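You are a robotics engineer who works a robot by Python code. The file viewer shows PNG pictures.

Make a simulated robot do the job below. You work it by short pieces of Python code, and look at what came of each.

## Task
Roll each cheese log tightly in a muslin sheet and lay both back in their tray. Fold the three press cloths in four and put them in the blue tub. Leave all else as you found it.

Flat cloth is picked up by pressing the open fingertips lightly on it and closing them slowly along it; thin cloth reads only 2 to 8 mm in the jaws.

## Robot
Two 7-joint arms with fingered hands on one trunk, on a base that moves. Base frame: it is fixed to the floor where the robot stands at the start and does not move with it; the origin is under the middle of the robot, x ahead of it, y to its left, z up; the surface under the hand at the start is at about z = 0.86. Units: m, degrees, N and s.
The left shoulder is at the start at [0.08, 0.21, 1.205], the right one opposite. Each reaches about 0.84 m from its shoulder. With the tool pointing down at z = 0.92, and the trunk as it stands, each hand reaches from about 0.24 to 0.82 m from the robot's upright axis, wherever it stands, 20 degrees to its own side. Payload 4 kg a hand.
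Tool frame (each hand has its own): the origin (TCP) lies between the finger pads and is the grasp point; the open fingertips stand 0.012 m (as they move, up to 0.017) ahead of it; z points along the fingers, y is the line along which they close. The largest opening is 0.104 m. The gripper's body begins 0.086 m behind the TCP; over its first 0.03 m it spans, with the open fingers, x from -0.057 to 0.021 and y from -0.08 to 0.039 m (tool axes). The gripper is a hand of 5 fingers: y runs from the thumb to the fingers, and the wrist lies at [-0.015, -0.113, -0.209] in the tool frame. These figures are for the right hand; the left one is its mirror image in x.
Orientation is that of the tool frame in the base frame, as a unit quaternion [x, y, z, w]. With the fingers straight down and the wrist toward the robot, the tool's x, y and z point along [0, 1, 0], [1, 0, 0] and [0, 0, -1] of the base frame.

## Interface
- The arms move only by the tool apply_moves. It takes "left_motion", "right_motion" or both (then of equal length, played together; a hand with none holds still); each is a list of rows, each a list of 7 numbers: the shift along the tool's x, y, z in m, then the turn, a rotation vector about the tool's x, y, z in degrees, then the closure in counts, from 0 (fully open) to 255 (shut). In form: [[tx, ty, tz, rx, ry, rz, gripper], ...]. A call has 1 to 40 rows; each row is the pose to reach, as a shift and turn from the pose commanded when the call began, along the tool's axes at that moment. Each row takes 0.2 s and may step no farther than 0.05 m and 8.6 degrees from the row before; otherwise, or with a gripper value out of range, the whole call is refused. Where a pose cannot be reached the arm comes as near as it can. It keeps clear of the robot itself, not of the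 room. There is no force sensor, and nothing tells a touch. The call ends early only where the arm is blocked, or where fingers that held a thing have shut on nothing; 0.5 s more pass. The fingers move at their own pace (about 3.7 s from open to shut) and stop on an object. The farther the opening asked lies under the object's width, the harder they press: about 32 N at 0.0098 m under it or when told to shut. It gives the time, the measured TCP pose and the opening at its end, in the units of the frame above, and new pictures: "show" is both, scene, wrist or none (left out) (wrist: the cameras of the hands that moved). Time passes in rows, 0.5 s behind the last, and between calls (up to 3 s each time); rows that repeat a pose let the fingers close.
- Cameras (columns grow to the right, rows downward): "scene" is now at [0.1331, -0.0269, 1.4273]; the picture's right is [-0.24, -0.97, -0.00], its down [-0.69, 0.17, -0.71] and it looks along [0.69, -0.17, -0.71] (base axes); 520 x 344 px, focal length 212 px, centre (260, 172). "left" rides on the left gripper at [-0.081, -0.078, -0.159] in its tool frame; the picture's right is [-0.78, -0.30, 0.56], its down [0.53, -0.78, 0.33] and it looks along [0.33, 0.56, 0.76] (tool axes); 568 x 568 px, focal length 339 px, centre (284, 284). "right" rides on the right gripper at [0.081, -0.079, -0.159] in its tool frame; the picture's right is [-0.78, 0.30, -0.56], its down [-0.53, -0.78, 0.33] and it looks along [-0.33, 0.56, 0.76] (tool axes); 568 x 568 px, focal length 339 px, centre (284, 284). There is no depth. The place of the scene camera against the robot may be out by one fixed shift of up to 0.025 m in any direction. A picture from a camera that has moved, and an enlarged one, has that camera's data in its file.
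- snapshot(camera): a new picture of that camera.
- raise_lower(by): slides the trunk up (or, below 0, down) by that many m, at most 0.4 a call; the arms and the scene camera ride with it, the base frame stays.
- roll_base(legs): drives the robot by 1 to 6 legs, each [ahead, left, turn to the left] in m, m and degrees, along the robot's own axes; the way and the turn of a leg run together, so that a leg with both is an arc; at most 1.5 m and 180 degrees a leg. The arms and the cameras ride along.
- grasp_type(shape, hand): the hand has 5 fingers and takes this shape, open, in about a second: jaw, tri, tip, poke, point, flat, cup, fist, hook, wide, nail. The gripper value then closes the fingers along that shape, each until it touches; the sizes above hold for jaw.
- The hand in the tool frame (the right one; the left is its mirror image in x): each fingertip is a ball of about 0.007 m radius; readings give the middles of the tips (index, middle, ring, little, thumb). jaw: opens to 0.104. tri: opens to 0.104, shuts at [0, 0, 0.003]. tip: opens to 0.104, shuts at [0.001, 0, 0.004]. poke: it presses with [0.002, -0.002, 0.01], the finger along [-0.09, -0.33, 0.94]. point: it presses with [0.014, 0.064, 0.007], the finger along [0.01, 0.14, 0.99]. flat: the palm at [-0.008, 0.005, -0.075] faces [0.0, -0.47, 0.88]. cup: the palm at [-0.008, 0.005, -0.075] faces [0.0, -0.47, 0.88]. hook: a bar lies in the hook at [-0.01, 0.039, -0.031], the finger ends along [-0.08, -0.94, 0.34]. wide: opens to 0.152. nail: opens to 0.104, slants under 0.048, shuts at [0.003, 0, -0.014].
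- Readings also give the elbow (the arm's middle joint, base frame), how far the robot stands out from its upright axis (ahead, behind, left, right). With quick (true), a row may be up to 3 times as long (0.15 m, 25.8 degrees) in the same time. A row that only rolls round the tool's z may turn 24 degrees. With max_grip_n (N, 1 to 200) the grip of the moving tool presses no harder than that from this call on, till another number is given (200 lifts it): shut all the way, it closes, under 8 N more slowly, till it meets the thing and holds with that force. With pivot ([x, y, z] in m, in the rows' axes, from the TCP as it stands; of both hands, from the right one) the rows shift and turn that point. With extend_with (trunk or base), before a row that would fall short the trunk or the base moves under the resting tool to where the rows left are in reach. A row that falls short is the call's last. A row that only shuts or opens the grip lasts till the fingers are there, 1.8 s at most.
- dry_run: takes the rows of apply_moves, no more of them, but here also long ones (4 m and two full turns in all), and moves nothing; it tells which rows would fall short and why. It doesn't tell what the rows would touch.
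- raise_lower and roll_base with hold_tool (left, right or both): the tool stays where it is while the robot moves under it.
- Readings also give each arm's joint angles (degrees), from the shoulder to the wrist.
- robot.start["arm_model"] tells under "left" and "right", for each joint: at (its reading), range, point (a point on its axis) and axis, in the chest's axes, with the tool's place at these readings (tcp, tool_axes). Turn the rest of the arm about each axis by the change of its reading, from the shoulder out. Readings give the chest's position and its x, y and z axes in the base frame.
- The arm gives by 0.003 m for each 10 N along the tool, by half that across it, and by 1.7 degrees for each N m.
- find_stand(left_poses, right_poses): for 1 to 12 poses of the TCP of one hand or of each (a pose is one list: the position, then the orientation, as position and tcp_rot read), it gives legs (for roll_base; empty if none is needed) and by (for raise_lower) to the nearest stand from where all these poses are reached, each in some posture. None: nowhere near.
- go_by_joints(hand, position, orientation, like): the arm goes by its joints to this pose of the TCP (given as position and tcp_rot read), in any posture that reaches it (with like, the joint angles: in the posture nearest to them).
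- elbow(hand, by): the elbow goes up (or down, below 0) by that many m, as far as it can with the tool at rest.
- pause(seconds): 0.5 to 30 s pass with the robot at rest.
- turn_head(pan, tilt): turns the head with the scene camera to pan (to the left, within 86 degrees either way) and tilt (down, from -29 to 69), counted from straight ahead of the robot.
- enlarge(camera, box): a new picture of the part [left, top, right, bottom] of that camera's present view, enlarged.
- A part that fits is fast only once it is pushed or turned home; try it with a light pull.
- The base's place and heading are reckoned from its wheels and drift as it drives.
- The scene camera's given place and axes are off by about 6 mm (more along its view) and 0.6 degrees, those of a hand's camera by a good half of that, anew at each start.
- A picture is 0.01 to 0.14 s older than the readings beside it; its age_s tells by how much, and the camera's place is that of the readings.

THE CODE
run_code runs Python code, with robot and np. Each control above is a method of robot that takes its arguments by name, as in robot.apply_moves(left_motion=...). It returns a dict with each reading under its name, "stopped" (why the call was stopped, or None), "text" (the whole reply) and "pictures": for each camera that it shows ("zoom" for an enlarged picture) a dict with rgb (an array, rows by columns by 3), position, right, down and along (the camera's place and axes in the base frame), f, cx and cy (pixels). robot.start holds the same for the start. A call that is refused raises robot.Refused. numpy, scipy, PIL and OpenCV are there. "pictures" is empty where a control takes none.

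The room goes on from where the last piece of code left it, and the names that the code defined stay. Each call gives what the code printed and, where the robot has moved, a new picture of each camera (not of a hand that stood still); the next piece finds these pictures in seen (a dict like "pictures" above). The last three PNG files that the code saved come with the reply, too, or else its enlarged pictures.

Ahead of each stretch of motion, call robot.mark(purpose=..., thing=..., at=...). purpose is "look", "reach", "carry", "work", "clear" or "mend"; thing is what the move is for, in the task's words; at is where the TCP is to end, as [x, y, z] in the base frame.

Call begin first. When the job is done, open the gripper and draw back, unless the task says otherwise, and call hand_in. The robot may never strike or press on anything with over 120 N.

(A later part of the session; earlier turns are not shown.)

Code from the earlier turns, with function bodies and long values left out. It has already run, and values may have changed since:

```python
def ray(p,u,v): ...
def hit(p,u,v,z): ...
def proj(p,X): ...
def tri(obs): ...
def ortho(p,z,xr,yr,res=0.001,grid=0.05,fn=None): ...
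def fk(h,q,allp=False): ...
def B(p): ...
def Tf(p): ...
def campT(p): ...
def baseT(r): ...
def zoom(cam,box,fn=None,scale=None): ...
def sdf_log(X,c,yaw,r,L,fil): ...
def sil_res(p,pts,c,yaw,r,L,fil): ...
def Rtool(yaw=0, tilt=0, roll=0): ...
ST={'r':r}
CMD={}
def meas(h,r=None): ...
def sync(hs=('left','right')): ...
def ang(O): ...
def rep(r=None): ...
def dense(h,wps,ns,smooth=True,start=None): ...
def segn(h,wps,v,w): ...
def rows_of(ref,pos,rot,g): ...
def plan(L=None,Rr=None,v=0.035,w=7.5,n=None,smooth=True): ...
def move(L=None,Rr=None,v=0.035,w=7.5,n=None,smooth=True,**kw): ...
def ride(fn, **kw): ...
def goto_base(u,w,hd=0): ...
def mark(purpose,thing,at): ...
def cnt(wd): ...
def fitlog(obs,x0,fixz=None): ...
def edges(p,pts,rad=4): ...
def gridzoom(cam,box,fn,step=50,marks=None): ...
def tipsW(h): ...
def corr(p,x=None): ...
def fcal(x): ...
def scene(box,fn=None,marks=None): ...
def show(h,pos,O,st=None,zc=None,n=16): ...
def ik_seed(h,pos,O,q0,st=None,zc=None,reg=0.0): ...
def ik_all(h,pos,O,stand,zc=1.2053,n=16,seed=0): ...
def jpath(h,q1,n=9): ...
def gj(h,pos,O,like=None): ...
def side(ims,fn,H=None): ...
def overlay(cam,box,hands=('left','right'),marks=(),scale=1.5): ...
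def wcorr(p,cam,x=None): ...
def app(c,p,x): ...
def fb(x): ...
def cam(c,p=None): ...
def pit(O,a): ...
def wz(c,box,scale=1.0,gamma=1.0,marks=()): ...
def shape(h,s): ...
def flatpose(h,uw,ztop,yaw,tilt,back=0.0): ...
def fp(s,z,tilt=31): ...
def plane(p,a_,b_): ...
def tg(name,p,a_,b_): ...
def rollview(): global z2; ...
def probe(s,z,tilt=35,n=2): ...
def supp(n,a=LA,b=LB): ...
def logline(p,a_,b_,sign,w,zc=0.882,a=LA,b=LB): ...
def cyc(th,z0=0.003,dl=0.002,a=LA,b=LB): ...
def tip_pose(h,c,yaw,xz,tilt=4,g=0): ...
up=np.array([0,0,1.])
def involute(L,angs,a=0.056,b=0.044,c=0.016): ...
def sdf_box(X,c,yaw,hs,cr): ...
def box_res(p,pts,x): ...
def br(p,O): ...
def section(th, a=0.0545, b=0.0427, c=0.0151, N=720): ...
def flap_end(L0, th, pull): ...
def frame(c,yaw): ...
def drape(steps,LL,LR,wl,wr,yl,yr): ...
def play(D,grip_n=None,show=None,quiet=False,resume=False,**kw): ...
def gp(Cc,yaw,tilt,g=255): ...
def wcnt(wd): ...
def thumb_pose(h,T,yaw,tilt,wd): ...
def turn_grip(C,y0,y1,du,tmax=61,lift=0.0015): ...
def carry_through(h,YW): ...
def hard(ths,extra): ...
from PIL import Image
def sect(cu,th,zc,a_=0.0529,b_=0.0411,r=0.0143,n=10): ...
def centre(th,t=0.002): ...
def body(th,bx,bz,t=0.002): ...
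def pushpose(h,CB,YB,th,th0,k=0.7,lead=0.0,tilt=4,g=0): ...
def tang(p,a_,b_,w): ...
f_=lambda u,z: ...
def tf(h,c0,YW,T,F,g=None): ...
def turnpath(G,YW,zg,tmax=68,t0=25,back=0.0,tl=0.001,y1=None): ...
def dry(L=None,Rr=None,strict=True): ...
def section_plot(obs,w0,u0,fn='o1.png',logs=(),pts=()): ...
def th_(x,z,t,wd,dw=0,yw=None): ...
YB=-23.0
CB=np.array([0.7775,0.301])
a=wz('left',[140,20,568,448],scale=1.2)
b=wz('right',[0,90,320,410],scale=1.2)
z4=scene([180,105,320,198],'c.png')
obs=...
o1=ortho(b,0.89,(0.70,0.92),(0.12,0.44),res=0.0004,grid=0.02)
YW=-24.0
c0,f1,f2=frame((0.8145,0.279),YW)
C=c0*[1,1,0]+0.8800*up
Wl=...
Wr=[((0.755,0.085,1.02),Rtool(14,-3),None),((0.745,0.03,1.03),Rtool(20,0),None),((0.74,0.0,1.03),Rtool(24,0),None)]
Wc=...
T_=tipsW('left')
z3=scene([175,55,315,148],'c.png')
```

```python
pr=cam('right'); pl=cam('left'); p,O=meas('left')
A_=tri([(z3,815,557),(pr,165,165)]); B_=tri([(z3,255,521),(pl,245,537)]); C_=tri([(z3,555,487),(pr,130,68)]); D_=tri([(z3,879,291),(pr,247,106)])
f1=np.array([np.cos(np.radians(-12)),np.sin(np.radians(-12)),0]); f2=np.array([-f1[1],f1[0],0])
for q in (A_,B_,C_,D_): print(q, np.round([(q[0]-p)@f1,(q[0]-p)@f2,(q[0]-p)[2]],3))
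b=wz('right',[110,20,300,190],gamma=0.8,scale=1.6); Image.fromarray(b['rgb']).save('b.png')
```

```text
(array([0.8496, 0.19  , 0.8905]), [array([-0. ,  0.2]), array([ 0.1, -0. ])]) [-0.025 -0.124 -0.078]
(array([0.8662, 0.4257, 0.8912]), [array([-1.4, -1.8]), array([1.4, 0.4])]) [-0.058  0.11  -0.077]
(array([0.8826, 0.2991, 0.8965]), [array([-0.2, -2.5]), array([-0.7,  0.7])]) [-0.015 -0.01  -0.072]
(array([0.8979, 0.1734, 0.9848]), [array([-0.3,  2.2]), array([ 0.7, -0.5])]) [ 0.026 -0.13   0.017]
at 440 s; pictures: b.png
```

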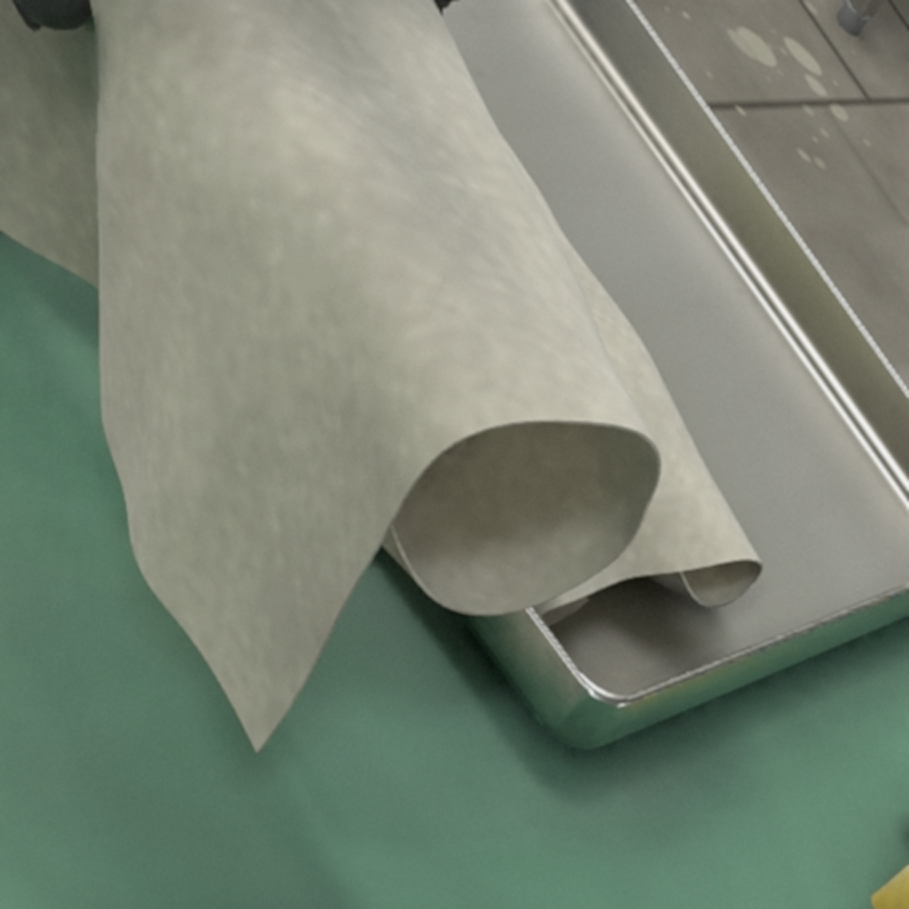

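```python
Wc=[gp((0.985,0.322,0.992),-4,20),gp((1.085,0.331,0.992),0,29),gp((1.138,0.331,0.968),0,33),gp((1.138,0.331,0.936),0,33),gp((1.118,0.331,0.910),0,29),gp((1.098,0.331,0.8935),0,21),gp((1.081,0.331,0.8862),0,13)]
dry(L=Wc)
move(L=Wc,n=[3,3,3,2,3,3,3])
print(np.round(tipsW('left'),4))
z3=scene([185,45,305,125],'c.png')
b=wz('right',[190,20,380,200],gamma=0.8,scale=1.6); Image.fromarray(b['rgb']).save('b.png')
```

```text
every row is in reach
t=444.6 stopped: None base [0.3012 0.2609 0.9   ] chest z 1.206
  left [1.0809 0.3317 0.8896] ytr [ 0.2 13.1  0.1] err mm [0.6 0.7 0.5] w 0.0515 elbow [0.66 0.49 1.1 ] q [  0  71 -70  28  32 -39  42]
  right [ 0.7404 -0.0003  1.0296] ytr [24.   0.1  0.1] err mm [ 0.4 -0.3 -0.4] w 0.0731 elbow [ 0.41 -0.25  1.18] q [ 81  85 -79 117  83 -66  13]
[[1.1147 0.3264 0.8941]
 [1.1134 0.3428 0.8932]
 [1.1134 0.3594 0.8977]
 [1.1065 0.3746 0.9084]
 [1.0473 0.3303 0.8786]]
at 445 s; pictures: scene, left, c.png, b.png
```

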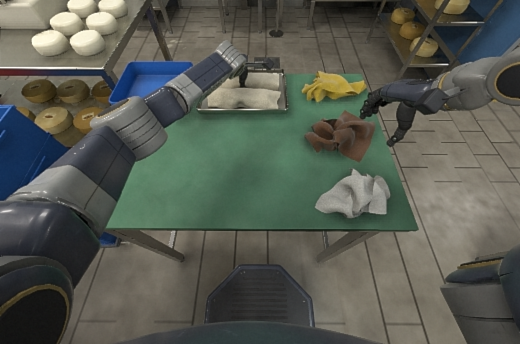

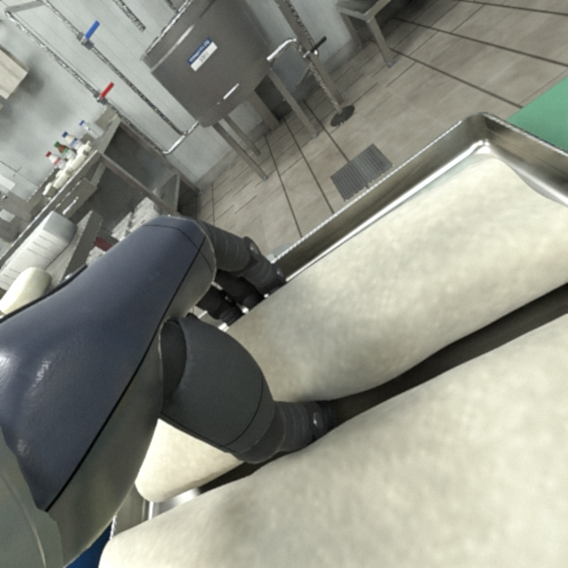

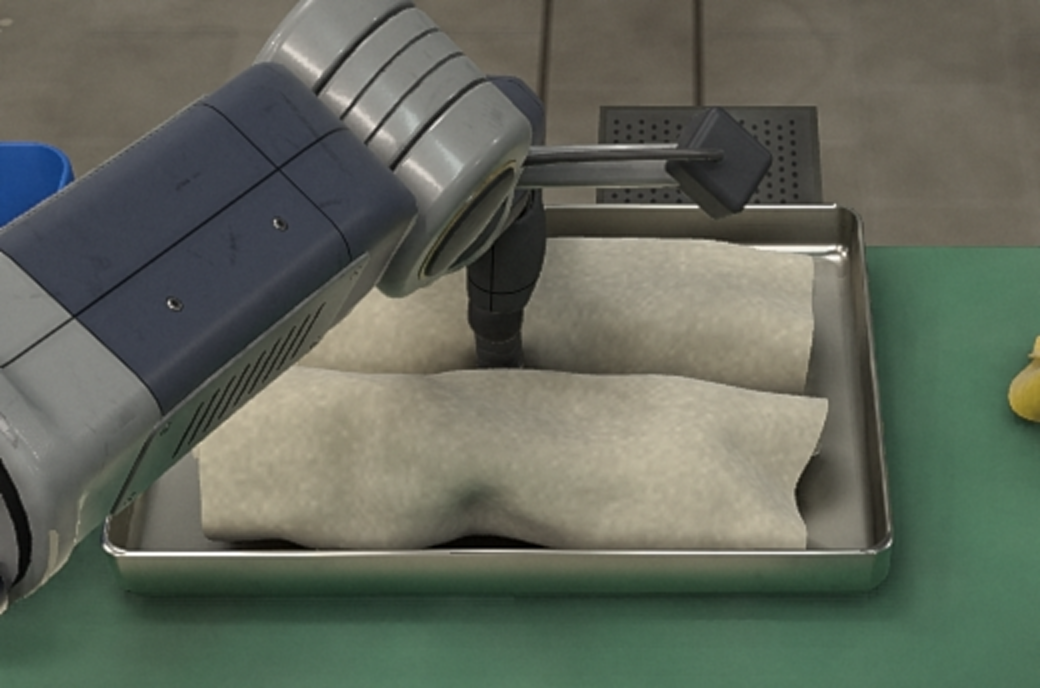

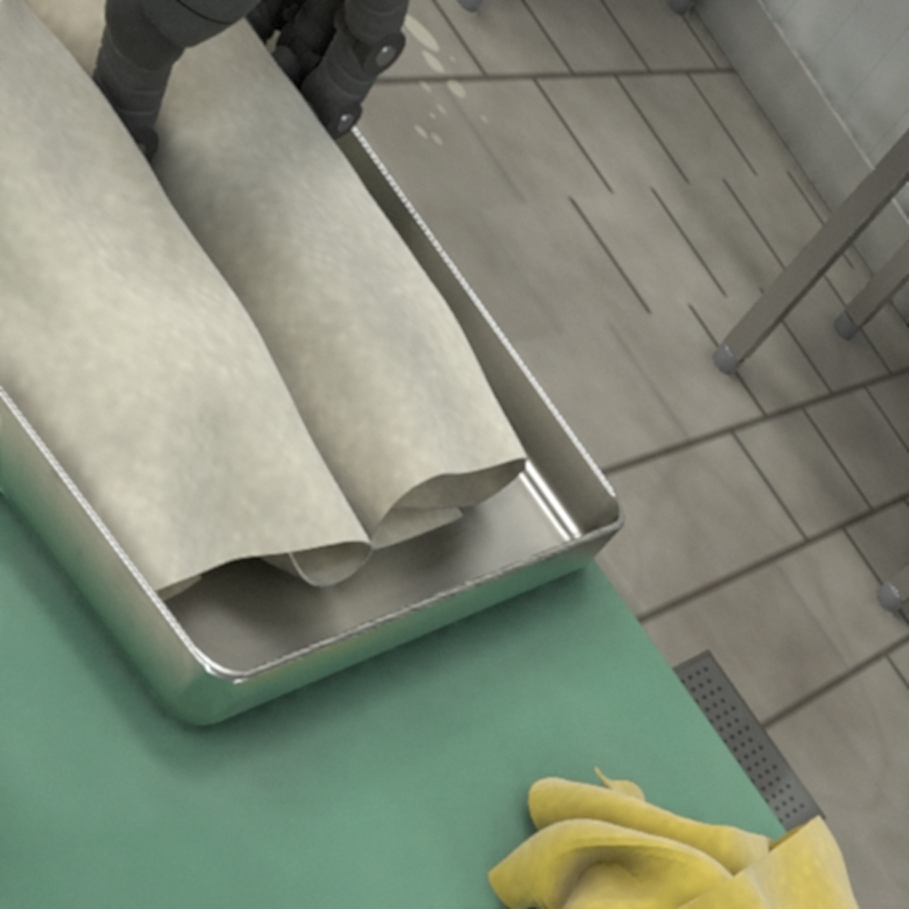

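```python
print('roll1',logline(b,(150,170),(240,300),1,0.30,zc=0.8865,a=0.057,b=0.045),logline(z3,(310,367),(680,378),1,0.33,zc=0.8865,a=0.057,b=0.045))
print('rim near',[hit(b,*uv,0.889).round(4) for uv in [(5,400),(100,530),(200,655)]],'far',[hit(b,*uv,0.889).round(4) for uv in [(360,135),(610,490)]],'right',hit(b,420,605,0.889).round(4))
print('roll2',logline(b,(340,160),(440,295),1,0.30,zc=0.8875,a=0.057,b=0.045))
print('flap corner',tri([(b,160,592),(z3,806,547)]),'tube',tri([(b,372,545),(z3,827,399)]))
```

```text
roll1 (np.float64(0.9997), np.float64(-0.5)) (np.float64(0.9991), np.float64(-1.7))
rim near [array([0.9408, 0.2586, 0.889 ]), array([0.9414, 0.2195, 0.889 ]), array([0.9445, 0.1806, 0.889 ])] far [array([1.1519, 0.3292, 0.889 ]), array([1.1552, 0.1883, 0.889 ])] right [1.0321 0.1733 0.889 ]
roll2 (np.float64(1.0804), np.float64(3.9))
flap corner (array([0.9583, 0.2057, 0.8768]), [array([-1. ,  1.3]), array([ 0.1, -1.2])]) tube (array([1.0322, 0.1958, 0.8867]), [array([-1. ,  1.1]), array([ 0.2, -1.1])])
at 445 s; pictures: none, as the robot has not moved
```

```python
Wc=[gp((1.071,0.331,0.8855),0,11),gp((1.063,0.331,0.8842),0,9)]
dry(L=Wc)
move(L=Wc,n=[3,3])
print(np.round(tipsW('left'),4))
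b=wz('right',[190,20,380,200],gamma=0.8,scale=1.6); Image.fromarray(b['rgb']).save('b.png')
print('rim near',[hit(b,*uv,0.889).round(4) for uv in [(200,655)]])
```

```text
every row is in reach
t=446.5 stopped: None base [0.3012 0.2609 1.    ] chest z 1.206
  left [1.0627 0.3316 0.8886] ytr [0.1 8.8 0.1] err mm [0.2 0.6 1.4] w 0.0513 elbow [0.66 0.5  1.1 ] q [  1  71 -68  31  34 -45  40]
  right [ 0.7402 -0.0001  1.0298] ytr [24.   0.1  0.1] err mm [ 0.2 -0.1 -0.2] w 0.0731 elbow [ 0.41 -0.25  1.18] q [ 81  85 -79 117  83 -66  13]
[[1.0967 0.3263 0.8906]
 [1.0967 0.3435 0.8896]
 [1.0957 0.3593 0.8943]
 [1.0897 0.3744 0.9054]
 [1.0284 0.3303 0.8801]]
rim near [array([0.9444, 0.1808, 0.889 ])]
at 446 s; pictures: scene, left, b.png
```

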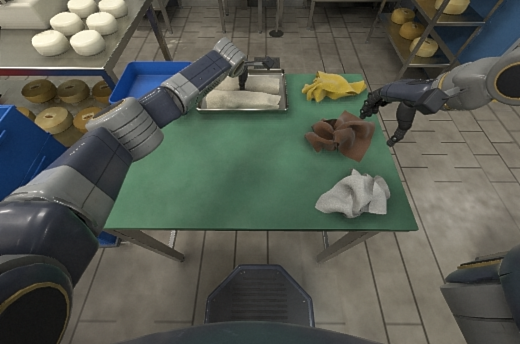

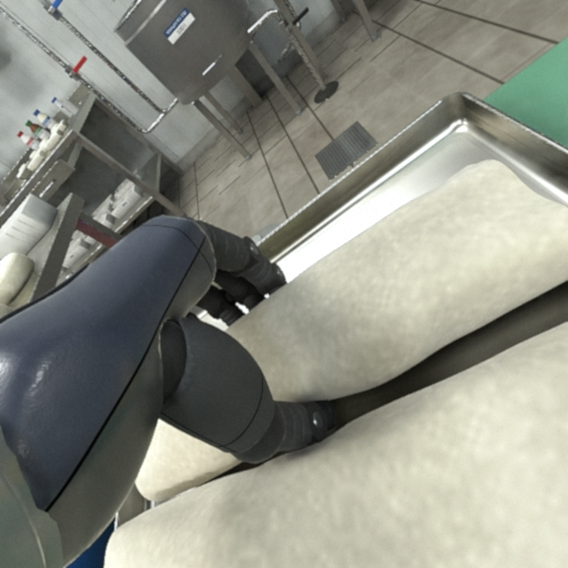

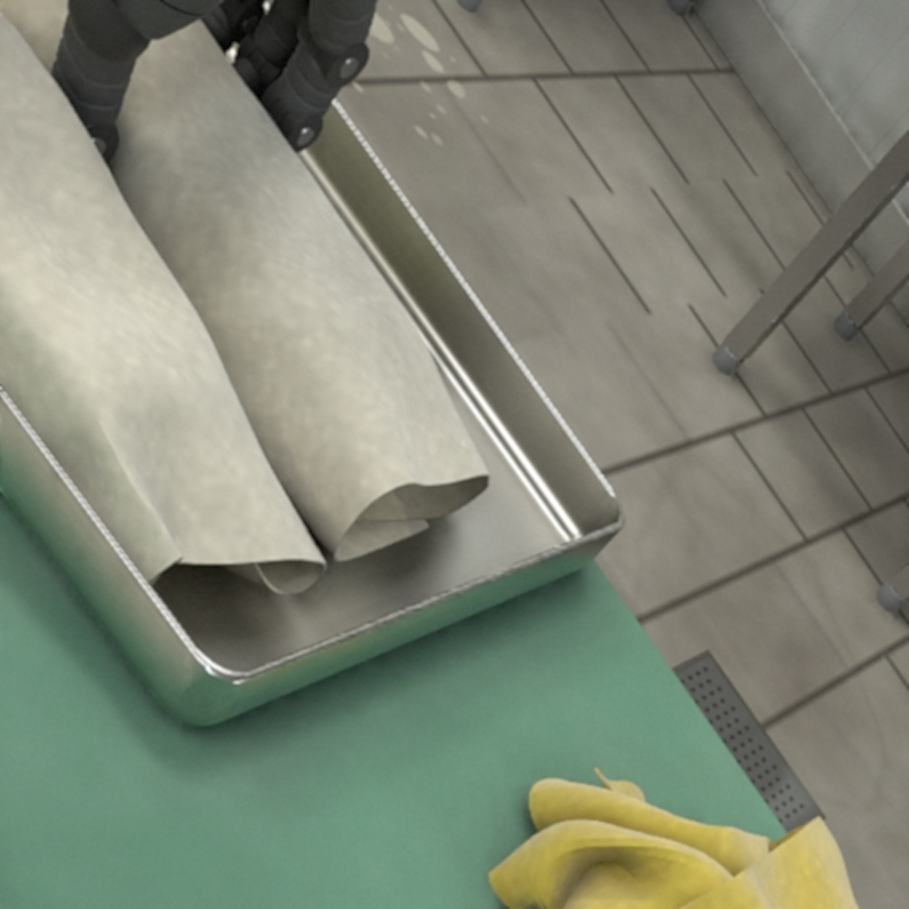

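```python
p,O=CMD['left']
Wl=[(p+[0.0045,0,0.001],O,wcnt(0.062)),(p+[0.005,0,0.012],O,wcnt(0.064)),(p+[0.0,0,0.045],Rtool(0,10),wcnt(0.066)),((0.96,0.37,0.985),Rtool(-15,8),wcnt(0.066)),((0.80,0.43,1.02),Rtool(-45,4),wcnt(0.066))]
dry(L=Wl)
mark('clear','cheese log roll 2',Wl[-1][0])
move(L=Wl,n=[3,2,2,3,4])
z3=scene([185,45,305,125],'c.png')
b=wz('right',[150,0,360,200],gamma=0.8,scale=1.6); Image.fromarray(b['rgb']).save('b.png')
a=wz('left',[130,0,400,270],gamma=1.2,scale=1.6); Image.fromarray(a['rgb']).save('a.png')
```

```text
every row is in reach
t=450.8 stopped: None base [0.3012 0.2609 0.9   ] chest z 1.205
  left [0.7997 0.4305 1.0195] ytr [-45.    3.8   0.2] err mm [-0.3  0.5 -0.5] w 0.0655 elbow [0.52 0.71 1.08] q [ 54  67 -66 102  75 -76  -8]
  right [0.7407 0.0003 1.0295] ytr [24.   0.1  0.1] err mm [ 0.7  0.3 -0.5] w 0.0731 elbow [ 0.41 -0.25  1.18] q [ 81  85 -78 116  83 -66  13]
at 451 s; pictures: scene, left, c.png, b.png, a.png
```

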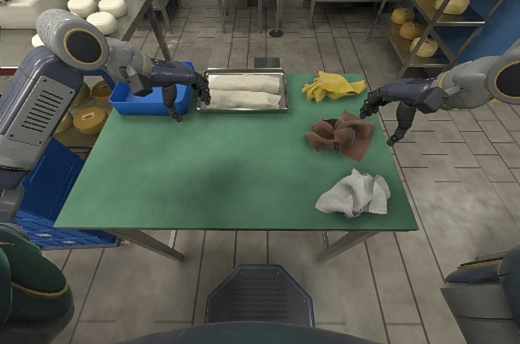

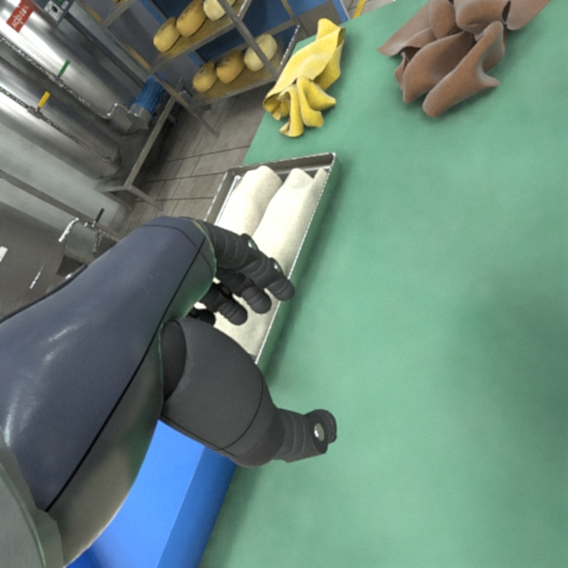

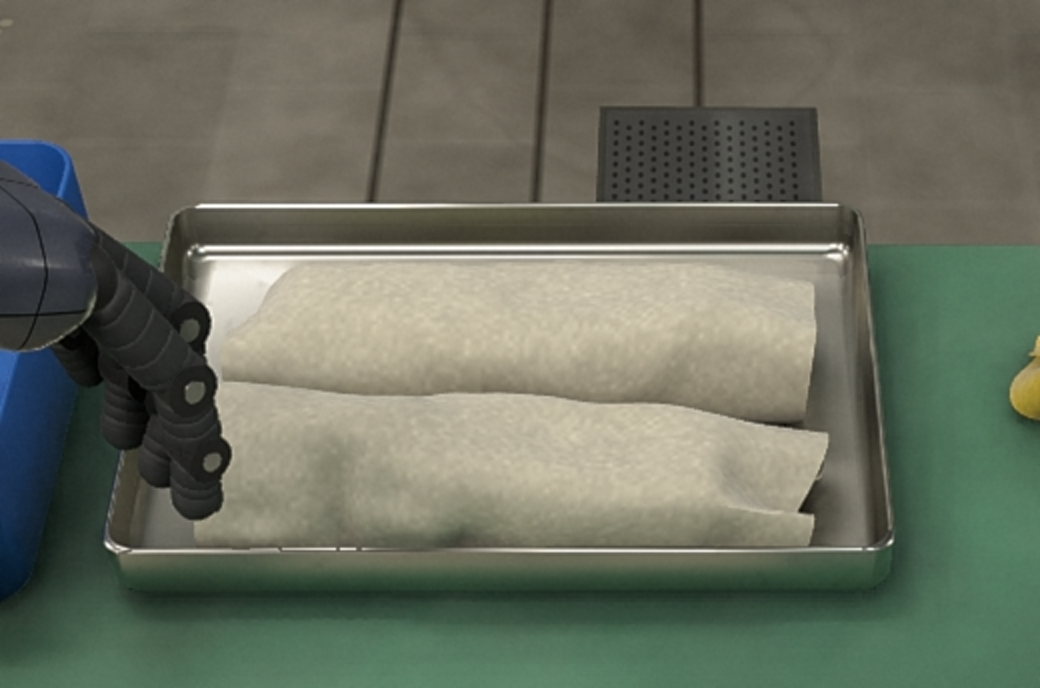

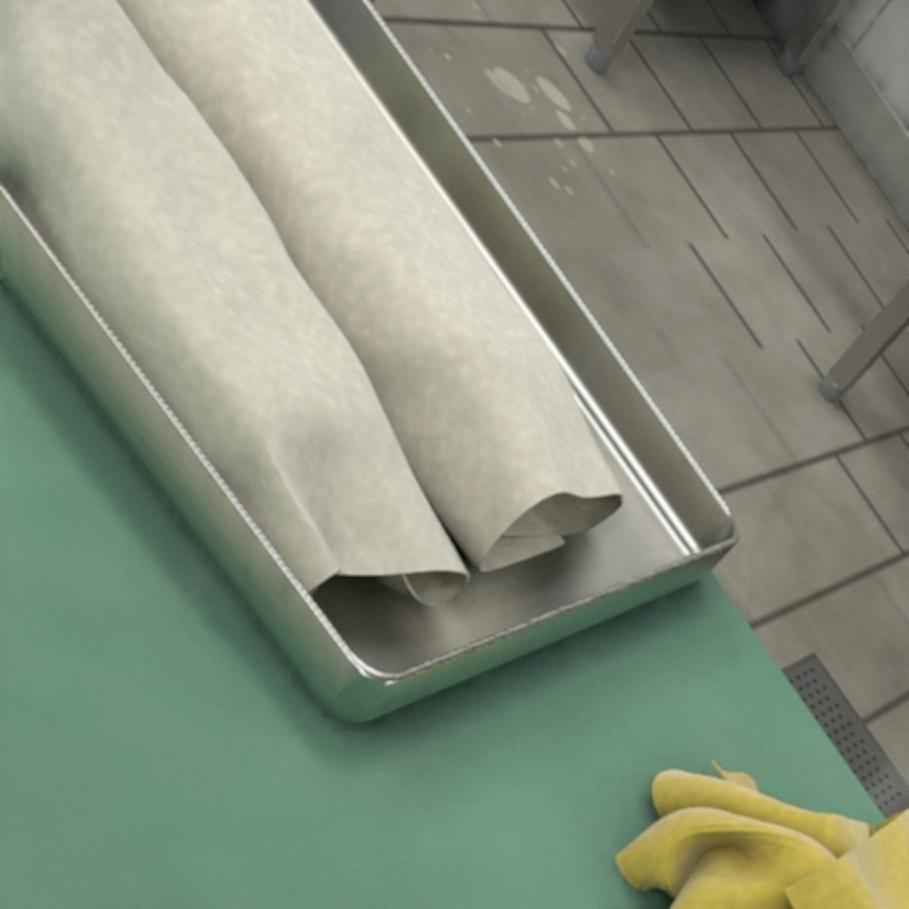

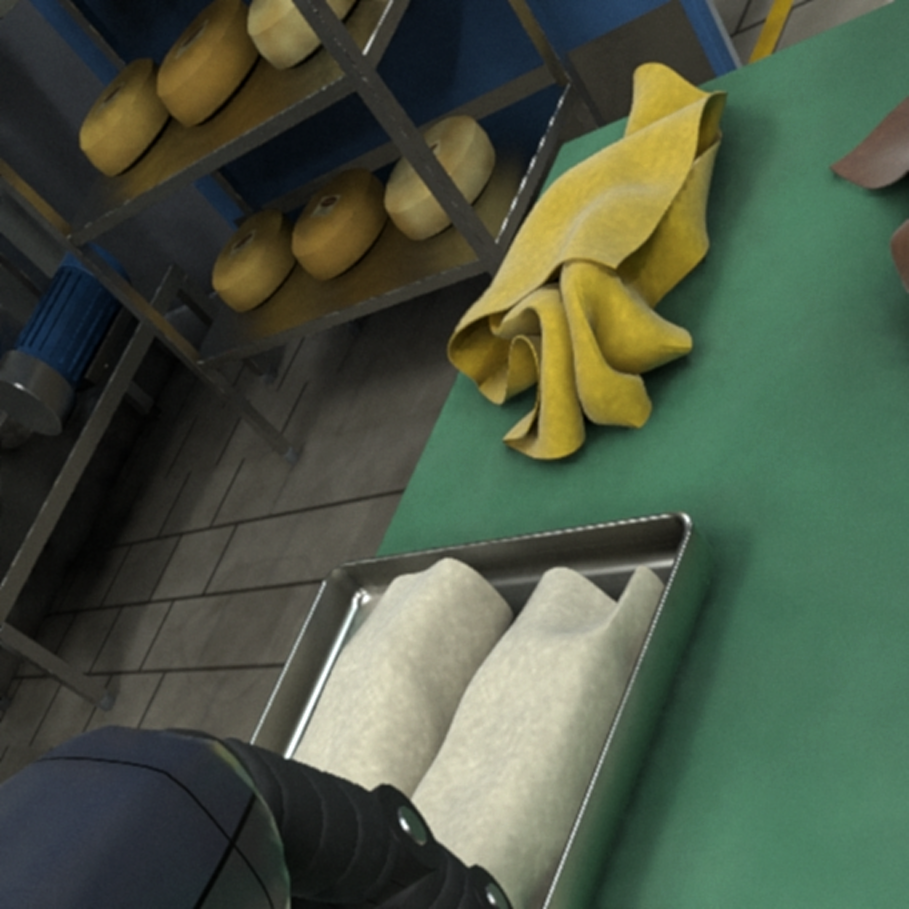

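```python
for c_ in ('scene','left','right'): seen[c_]=robot.snapshot(camera=c_)['pictures'][c_]
zw=scene([305,158,400,222],'a.png')
zb=scene([295,103,390,166],'b.png')
zy=scene([293,60,375,114],'c.png')
```

```text
at 451 s; pictures: a.png, b.png, c.png
```

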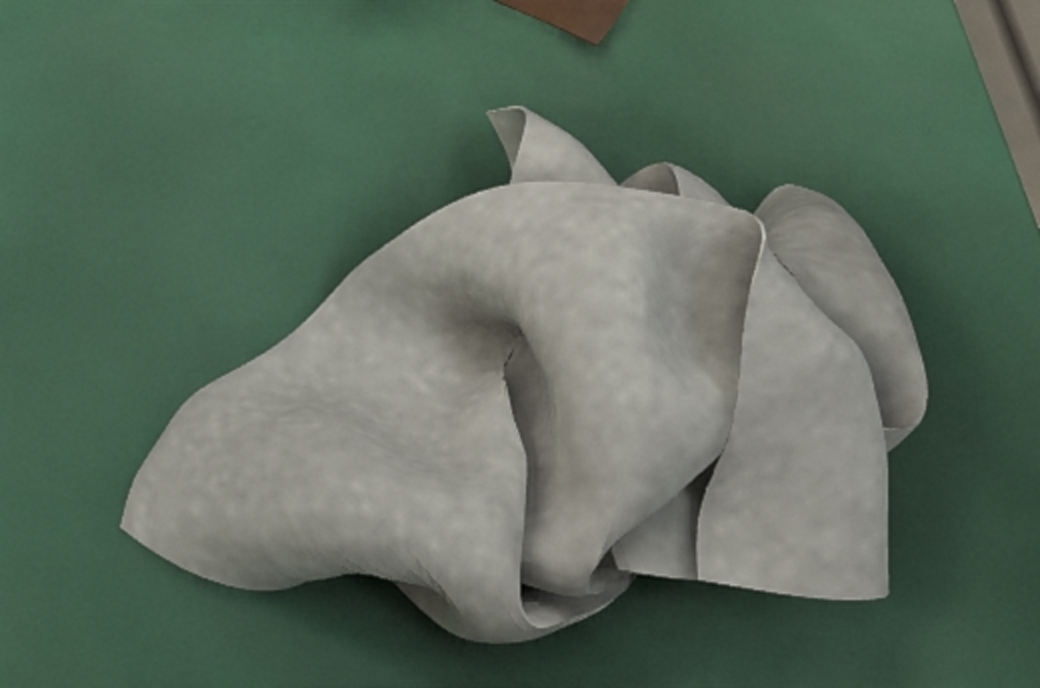

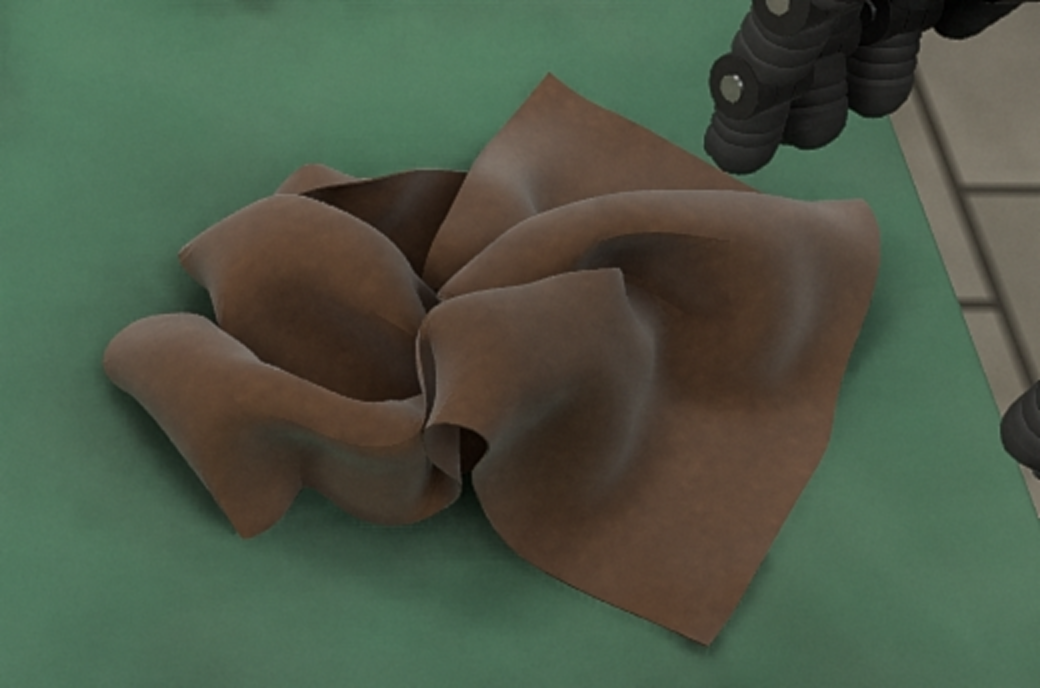

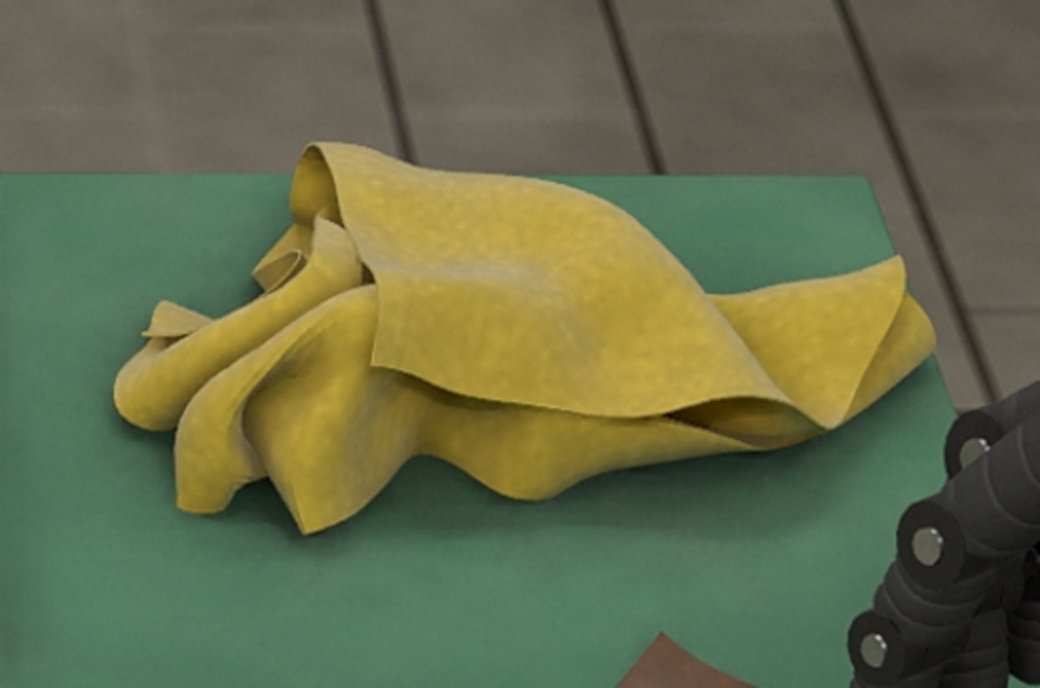

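```python
rw=wz('right',[0,340,228,568],gamma=1.0,scale=1.7); Image.fromarray(rw['rgb']).save('a.png')
rb=wz('right',[155,210,350,405],gamma=0.7,scale=1.7); Image.fromarray(rb['rgb']).save('b.png')
lb=wz('left',[370,0,568,140],gamma=0.8,scale=1.7); Image.fromarray(lb['rgb']).save('c.png')
```

```text
at 451 s; pictures: a.png, b.png, c.png
```

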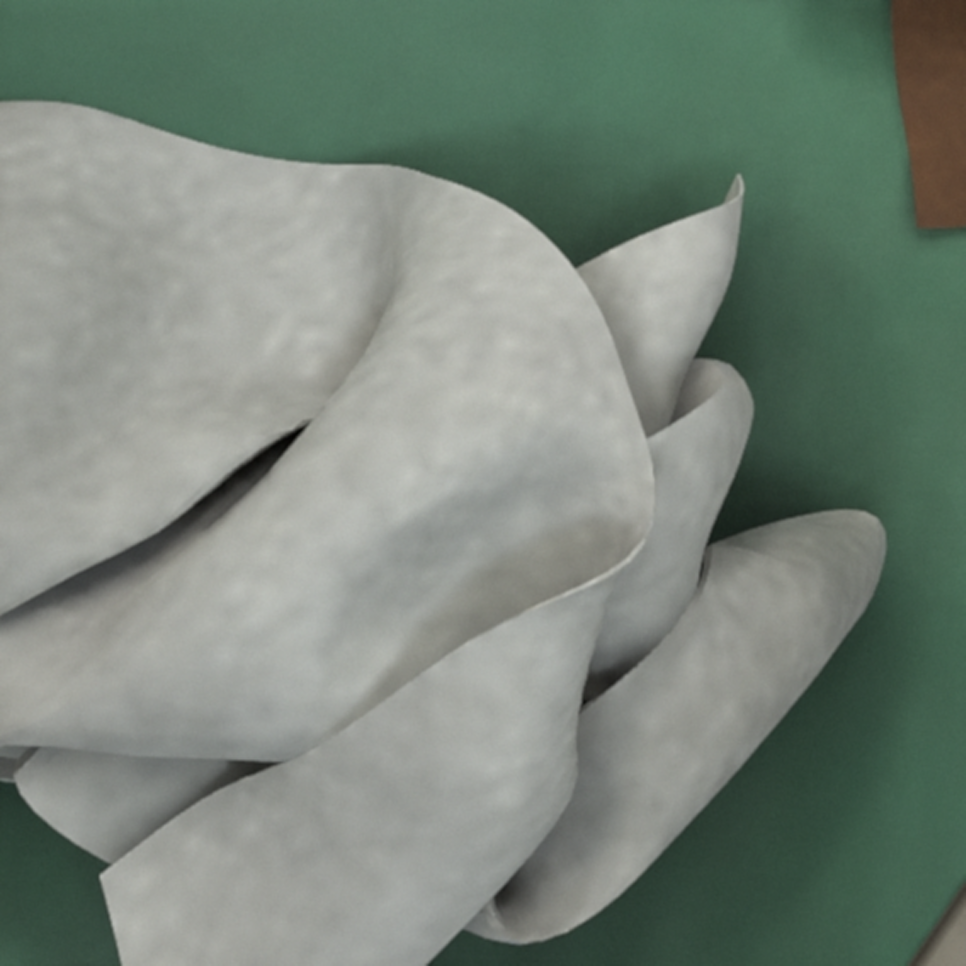

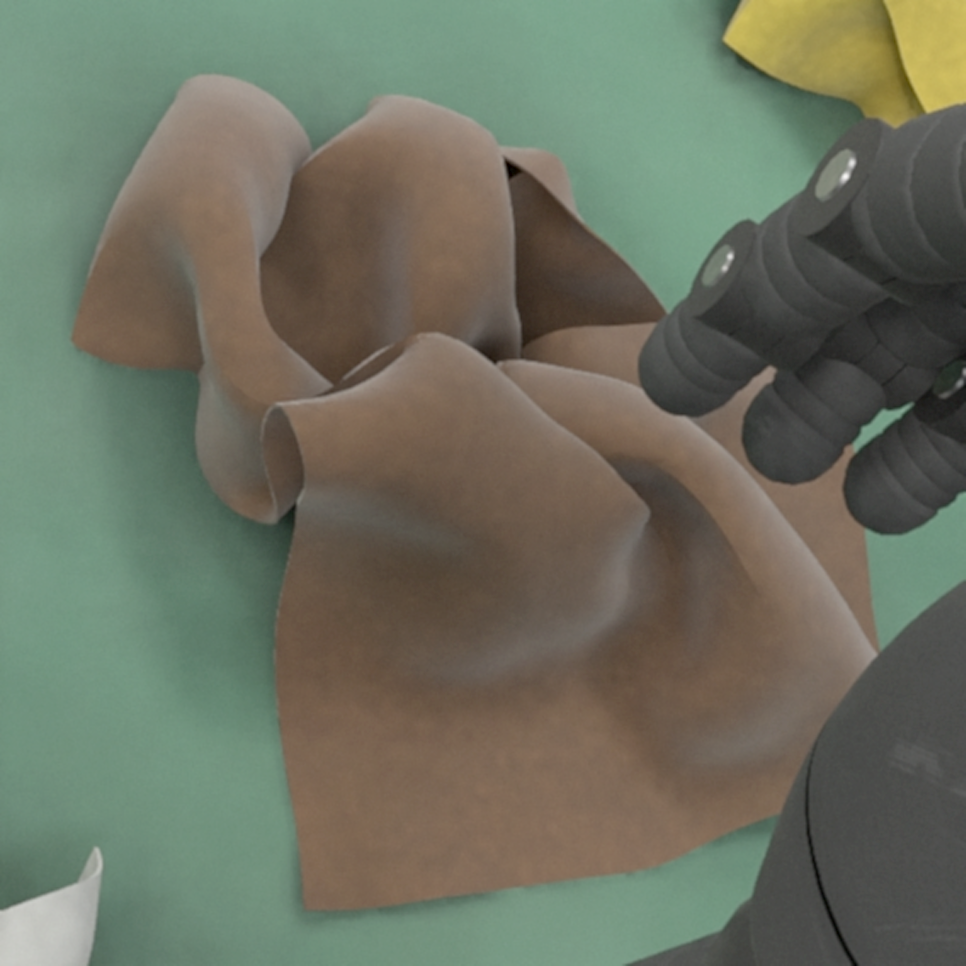

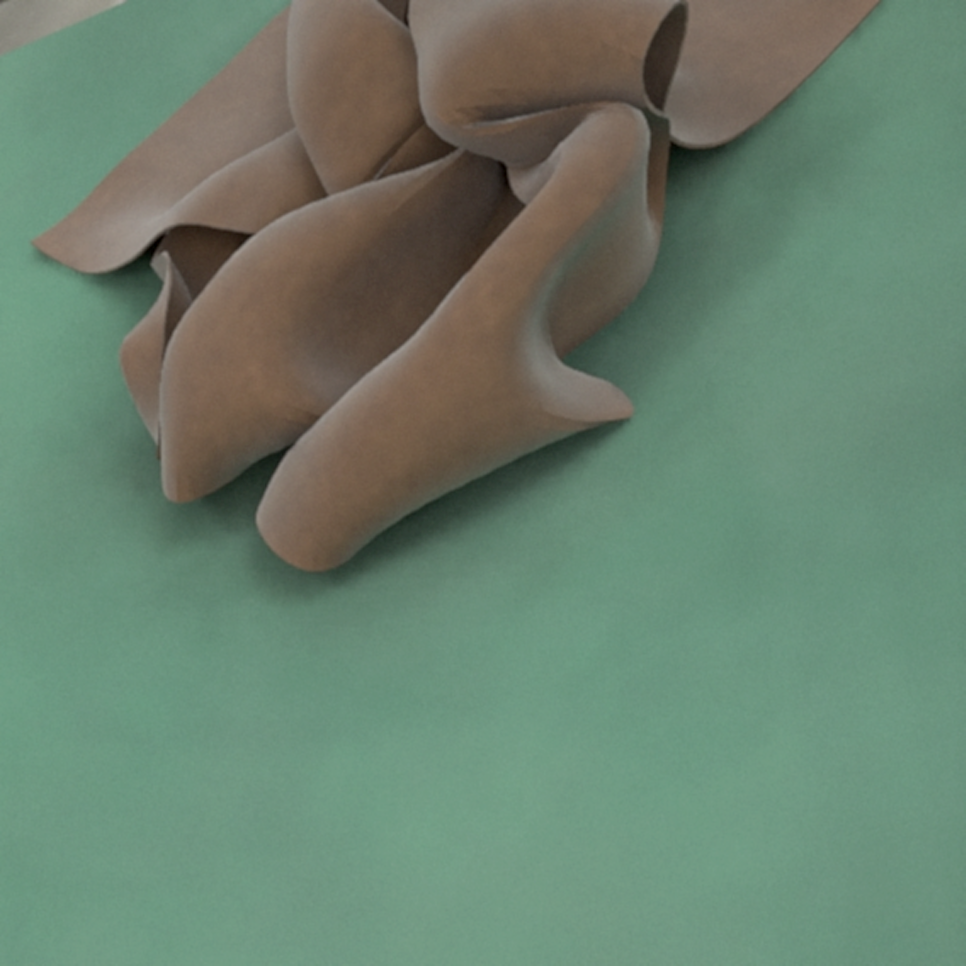

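```python
np.set_printoptions(precision=4,suppress=True)
print('W1',tri([(zw,697,580),(rw,100,876)]))
print('W2',tri([(zw,487,111),(rw,738,175)]))
print('W ridge',tri([(zw,762,232),(rw,643,540)]))
print('W lobe',tri([(zw,790,185),(rw,865,510)]))
print('W2 b',tri([(zw,512,183),(rw,577,268)]),tri([(zw,524,108),(rw,743,195)]))
print('B1',tri([(zb,708,645),(rb,305,910)]),'B2',tri([(zb,549,73),(lb,32,243)]))
print('B3',tri([(zb,247,538),(rb,72,342),(lb,633,413)]),'B top',tri([(zb,622,269),(rb,648,515)]))
ly=wz('left',[250,5,360,145],gamma=1.0,scale=1.7); ry=wz('right',[280,165,390,245],gamma=0.9,scale=1.7); side([ly['rgb'],ry['rgb']],'o1.png',H=966)
print(ly['rgb'].shape,ry['rgb'].shape)
print(hit(zw,120,526,0.865),hit(zw,888,596,0.88))
```

```text
W1 (array([ 0.5941, -0.0095,  0.8824]), [array([-2.3, -1.1]), array([-0.3,  4.3])])
W2 (array([0.7305, 0.007 , 0.867 ]), [array([-1.6, -1.6]), array([-0.7,  2.7])])
W ridge (array([ 0.6669, -0.0234,  0.9207]), [array([-9.5, -5.5]), array([-1. , 16.4])])
W lobe (array([ 0.7071, -0.0641,  0.8717]), [array([-8. , -4.6]), array([-0. , 11.8])])
W2 b (array([0.6911, 0.0175, 0.8953]), [array([3.8, 3.3]), array([ 1.6, -7. ])]) (array([0.724 , 0.0043, 0.8807]), [array([-3.9, -4. ]), array([-1.8,  7. ])])
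B1 (array([ 0.7562, -0.0302,  0.8615]), [array([-2.3, -2.2]), array([-0.9,  4.3])]) B2 (array([ 0.9749, -0.0292,  0.8583]), [array([ 0.2, -1.3]), array([1.2, 0.6])])
B3 (array([0.7906, 0.09  , 0.8597]), [array([-1.1, -0.9]), array([-2.1,  2.6]), array([-1.7, -0.9])]) B top (array([ 0.8517, -0.0107,  0.9039]), [array([-0.2, -0.9]), array([-0.7,  0.9])])
(966, 966, 3) (966, 966, 3)
[0.6117 0.1182 0.865 ] [ 0.5915 -0.0548  0.88  ]
at 451 s; pictures: o1.png
```

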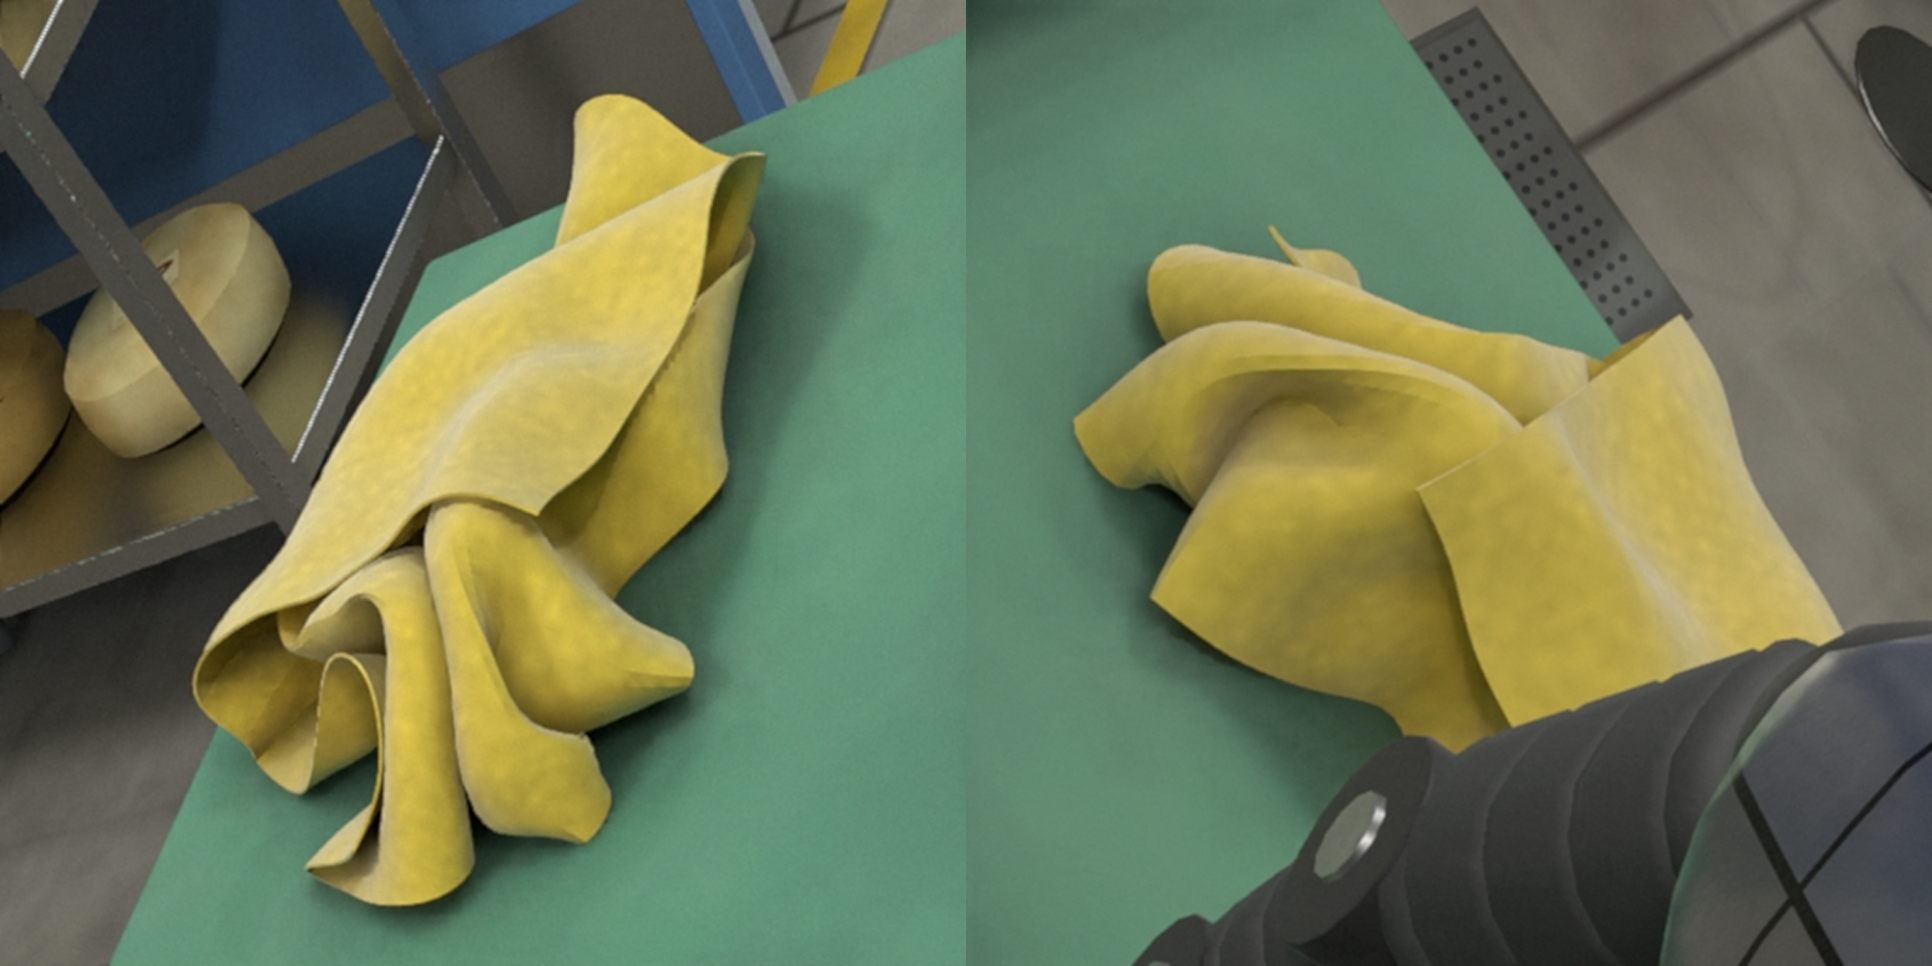

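```python
print('Y1',tri([(zy,372,364),(ly,538,514),(ry,452,490)]),'Y3',tri([(zy,142,334),(ly,306,868),(ry,304,226)]))
Wr=[((0.735,0.0,0.985),Rtool(55,0),wcnt(0.05)),((0.724,0.0,0.925),Rtool(88,0),wcnt(0.036))]
dry(Rr=Wr+[((0.721,0.0,0.875),Rtool(88,0),170),((0.72,0.10,1.10),Rtool(70,5),255),((0.72,0.22,1.27),Rtool(45,25),255)])
mark('reach','a corner of the white press cloth',(0.721,0.0,0.875))
move(Rr=Wr,n=[5,5])
a=wz('right',[130,240,390,500],gamma=0.9,scale=1.7); Image.fromarray(a['rgb']).save('a.png')
```

```text
Y1 (array([1.0277, 0.056 , 0.9032]), [array([-4. , -2.9]), array([ 1.3, -2.6]), array([-1.1,  6.5])]) Y3 (array([1.0864, 0.1095, 0.8702]), [array([-11.9, -14.7]), array([25. ,  3.7]), array([14.3,  4.4])])
every row is in reach
t=453.3 stopped: None base [0.3012 0.2609 0.9   ] chest z 1.206
  left [0.7997 0.4314 1.0201] ytr [-45.    3.8   0.1] err mm [-0.3  1.4  0.1] w 0.0655 elbow [0.52 0.71 1.08] q [ 54  67 -66 102  75 -76  -8]
  right [0.7243 0.0006 0.9248] ytr [88.3 -0.   0.1] err mm [ 0.3  0.6 -0.2] w 0.0343 elbow [ 0.46 -0.22  1.1 ] q [ 72  70 -85  91 105 -82 -71]
at 453 s; pictures: scene, right, a.png
```

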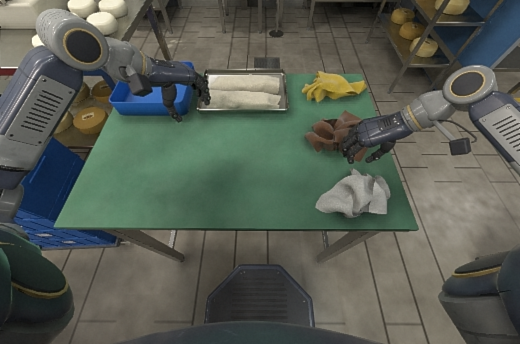

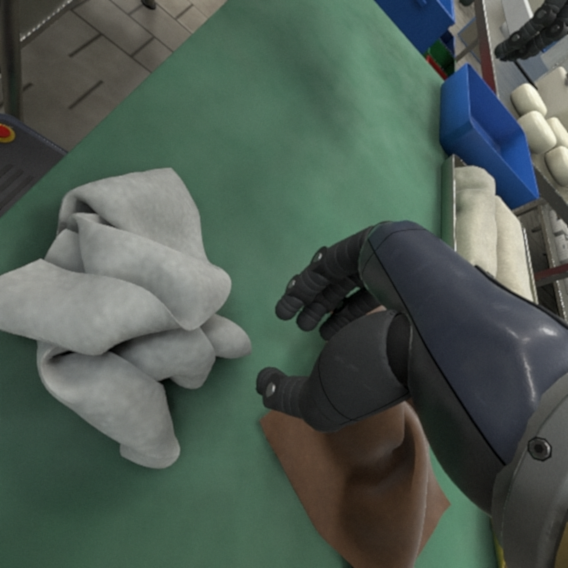

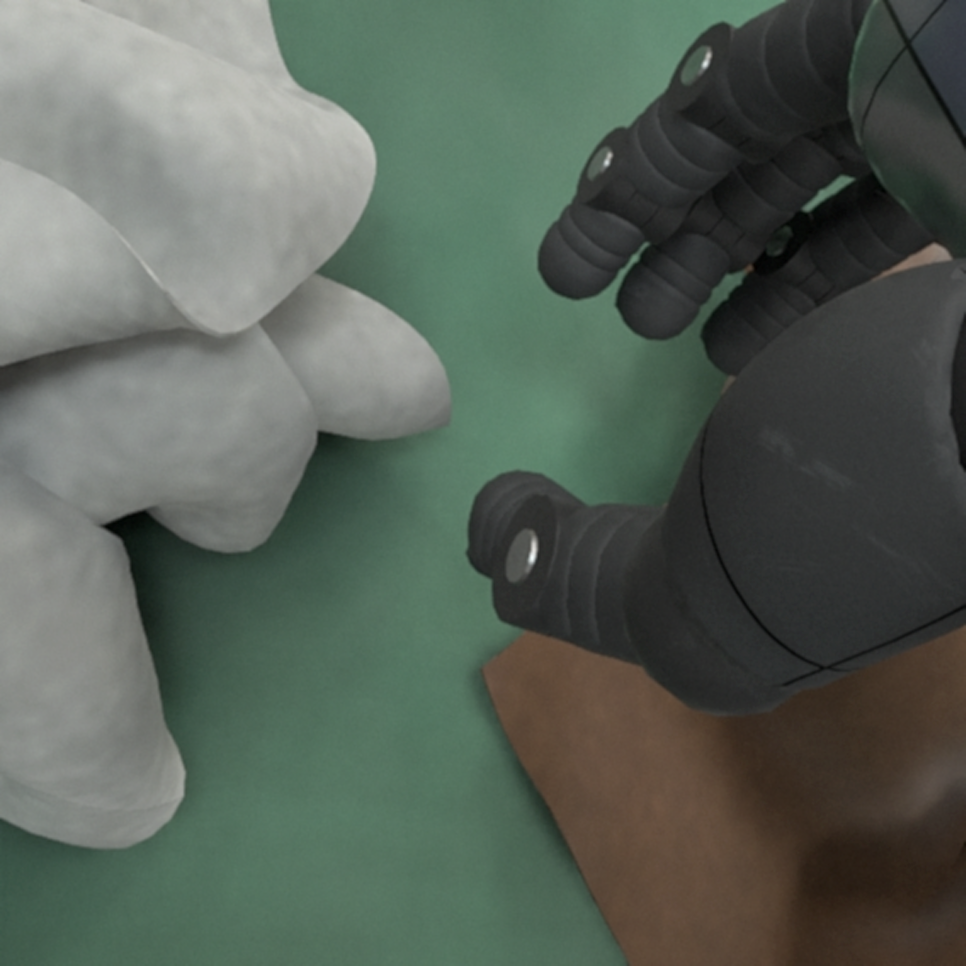

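```python
print(tri([(zw,487,111),(rw,738,175),(a,450,422)]))
print(tri([(zw,524,108),(rw,741,200),(a,435,350)]))
print('lobe2',tri([(zw,668,165),(rw,745,385),(a,255,548)]))
print(np.round(tipsW('right'),4))
zf=scene([338,160,372,183],'b.png')
lw=wz('left',[430,0,568,100],gamma=1.0,scale=1.0)
```

```text
(array([0.7286, 0.0087, 0.8719]), [array([ 0.4, -5. ]), array([-5.3,  0.1]), array([-3.6,  2.4])])
(array([0.7156, 0.0091, 0.8947]), [array([ 4.6, -4.3]), array([-26.6,   4.9]), array([14.3, 15.7])])
lobe2 (array([ 0.7027, -0.0269,  0.8824]), [array([-6.9,  8.4]), array([ 9.6, 14.5]), array([17.9, -6.9])])
[[ 0.7193  0.0236  0.9204]
 [ 0.736   0.0253  0.921 ]
 [ 0.7522  0.0256  0.9245]
 [ 0.7668  0.027   0.9366]
 [ 0.7237 -0.0228  0.9217]]
at 453 s; pictures: b.png
```

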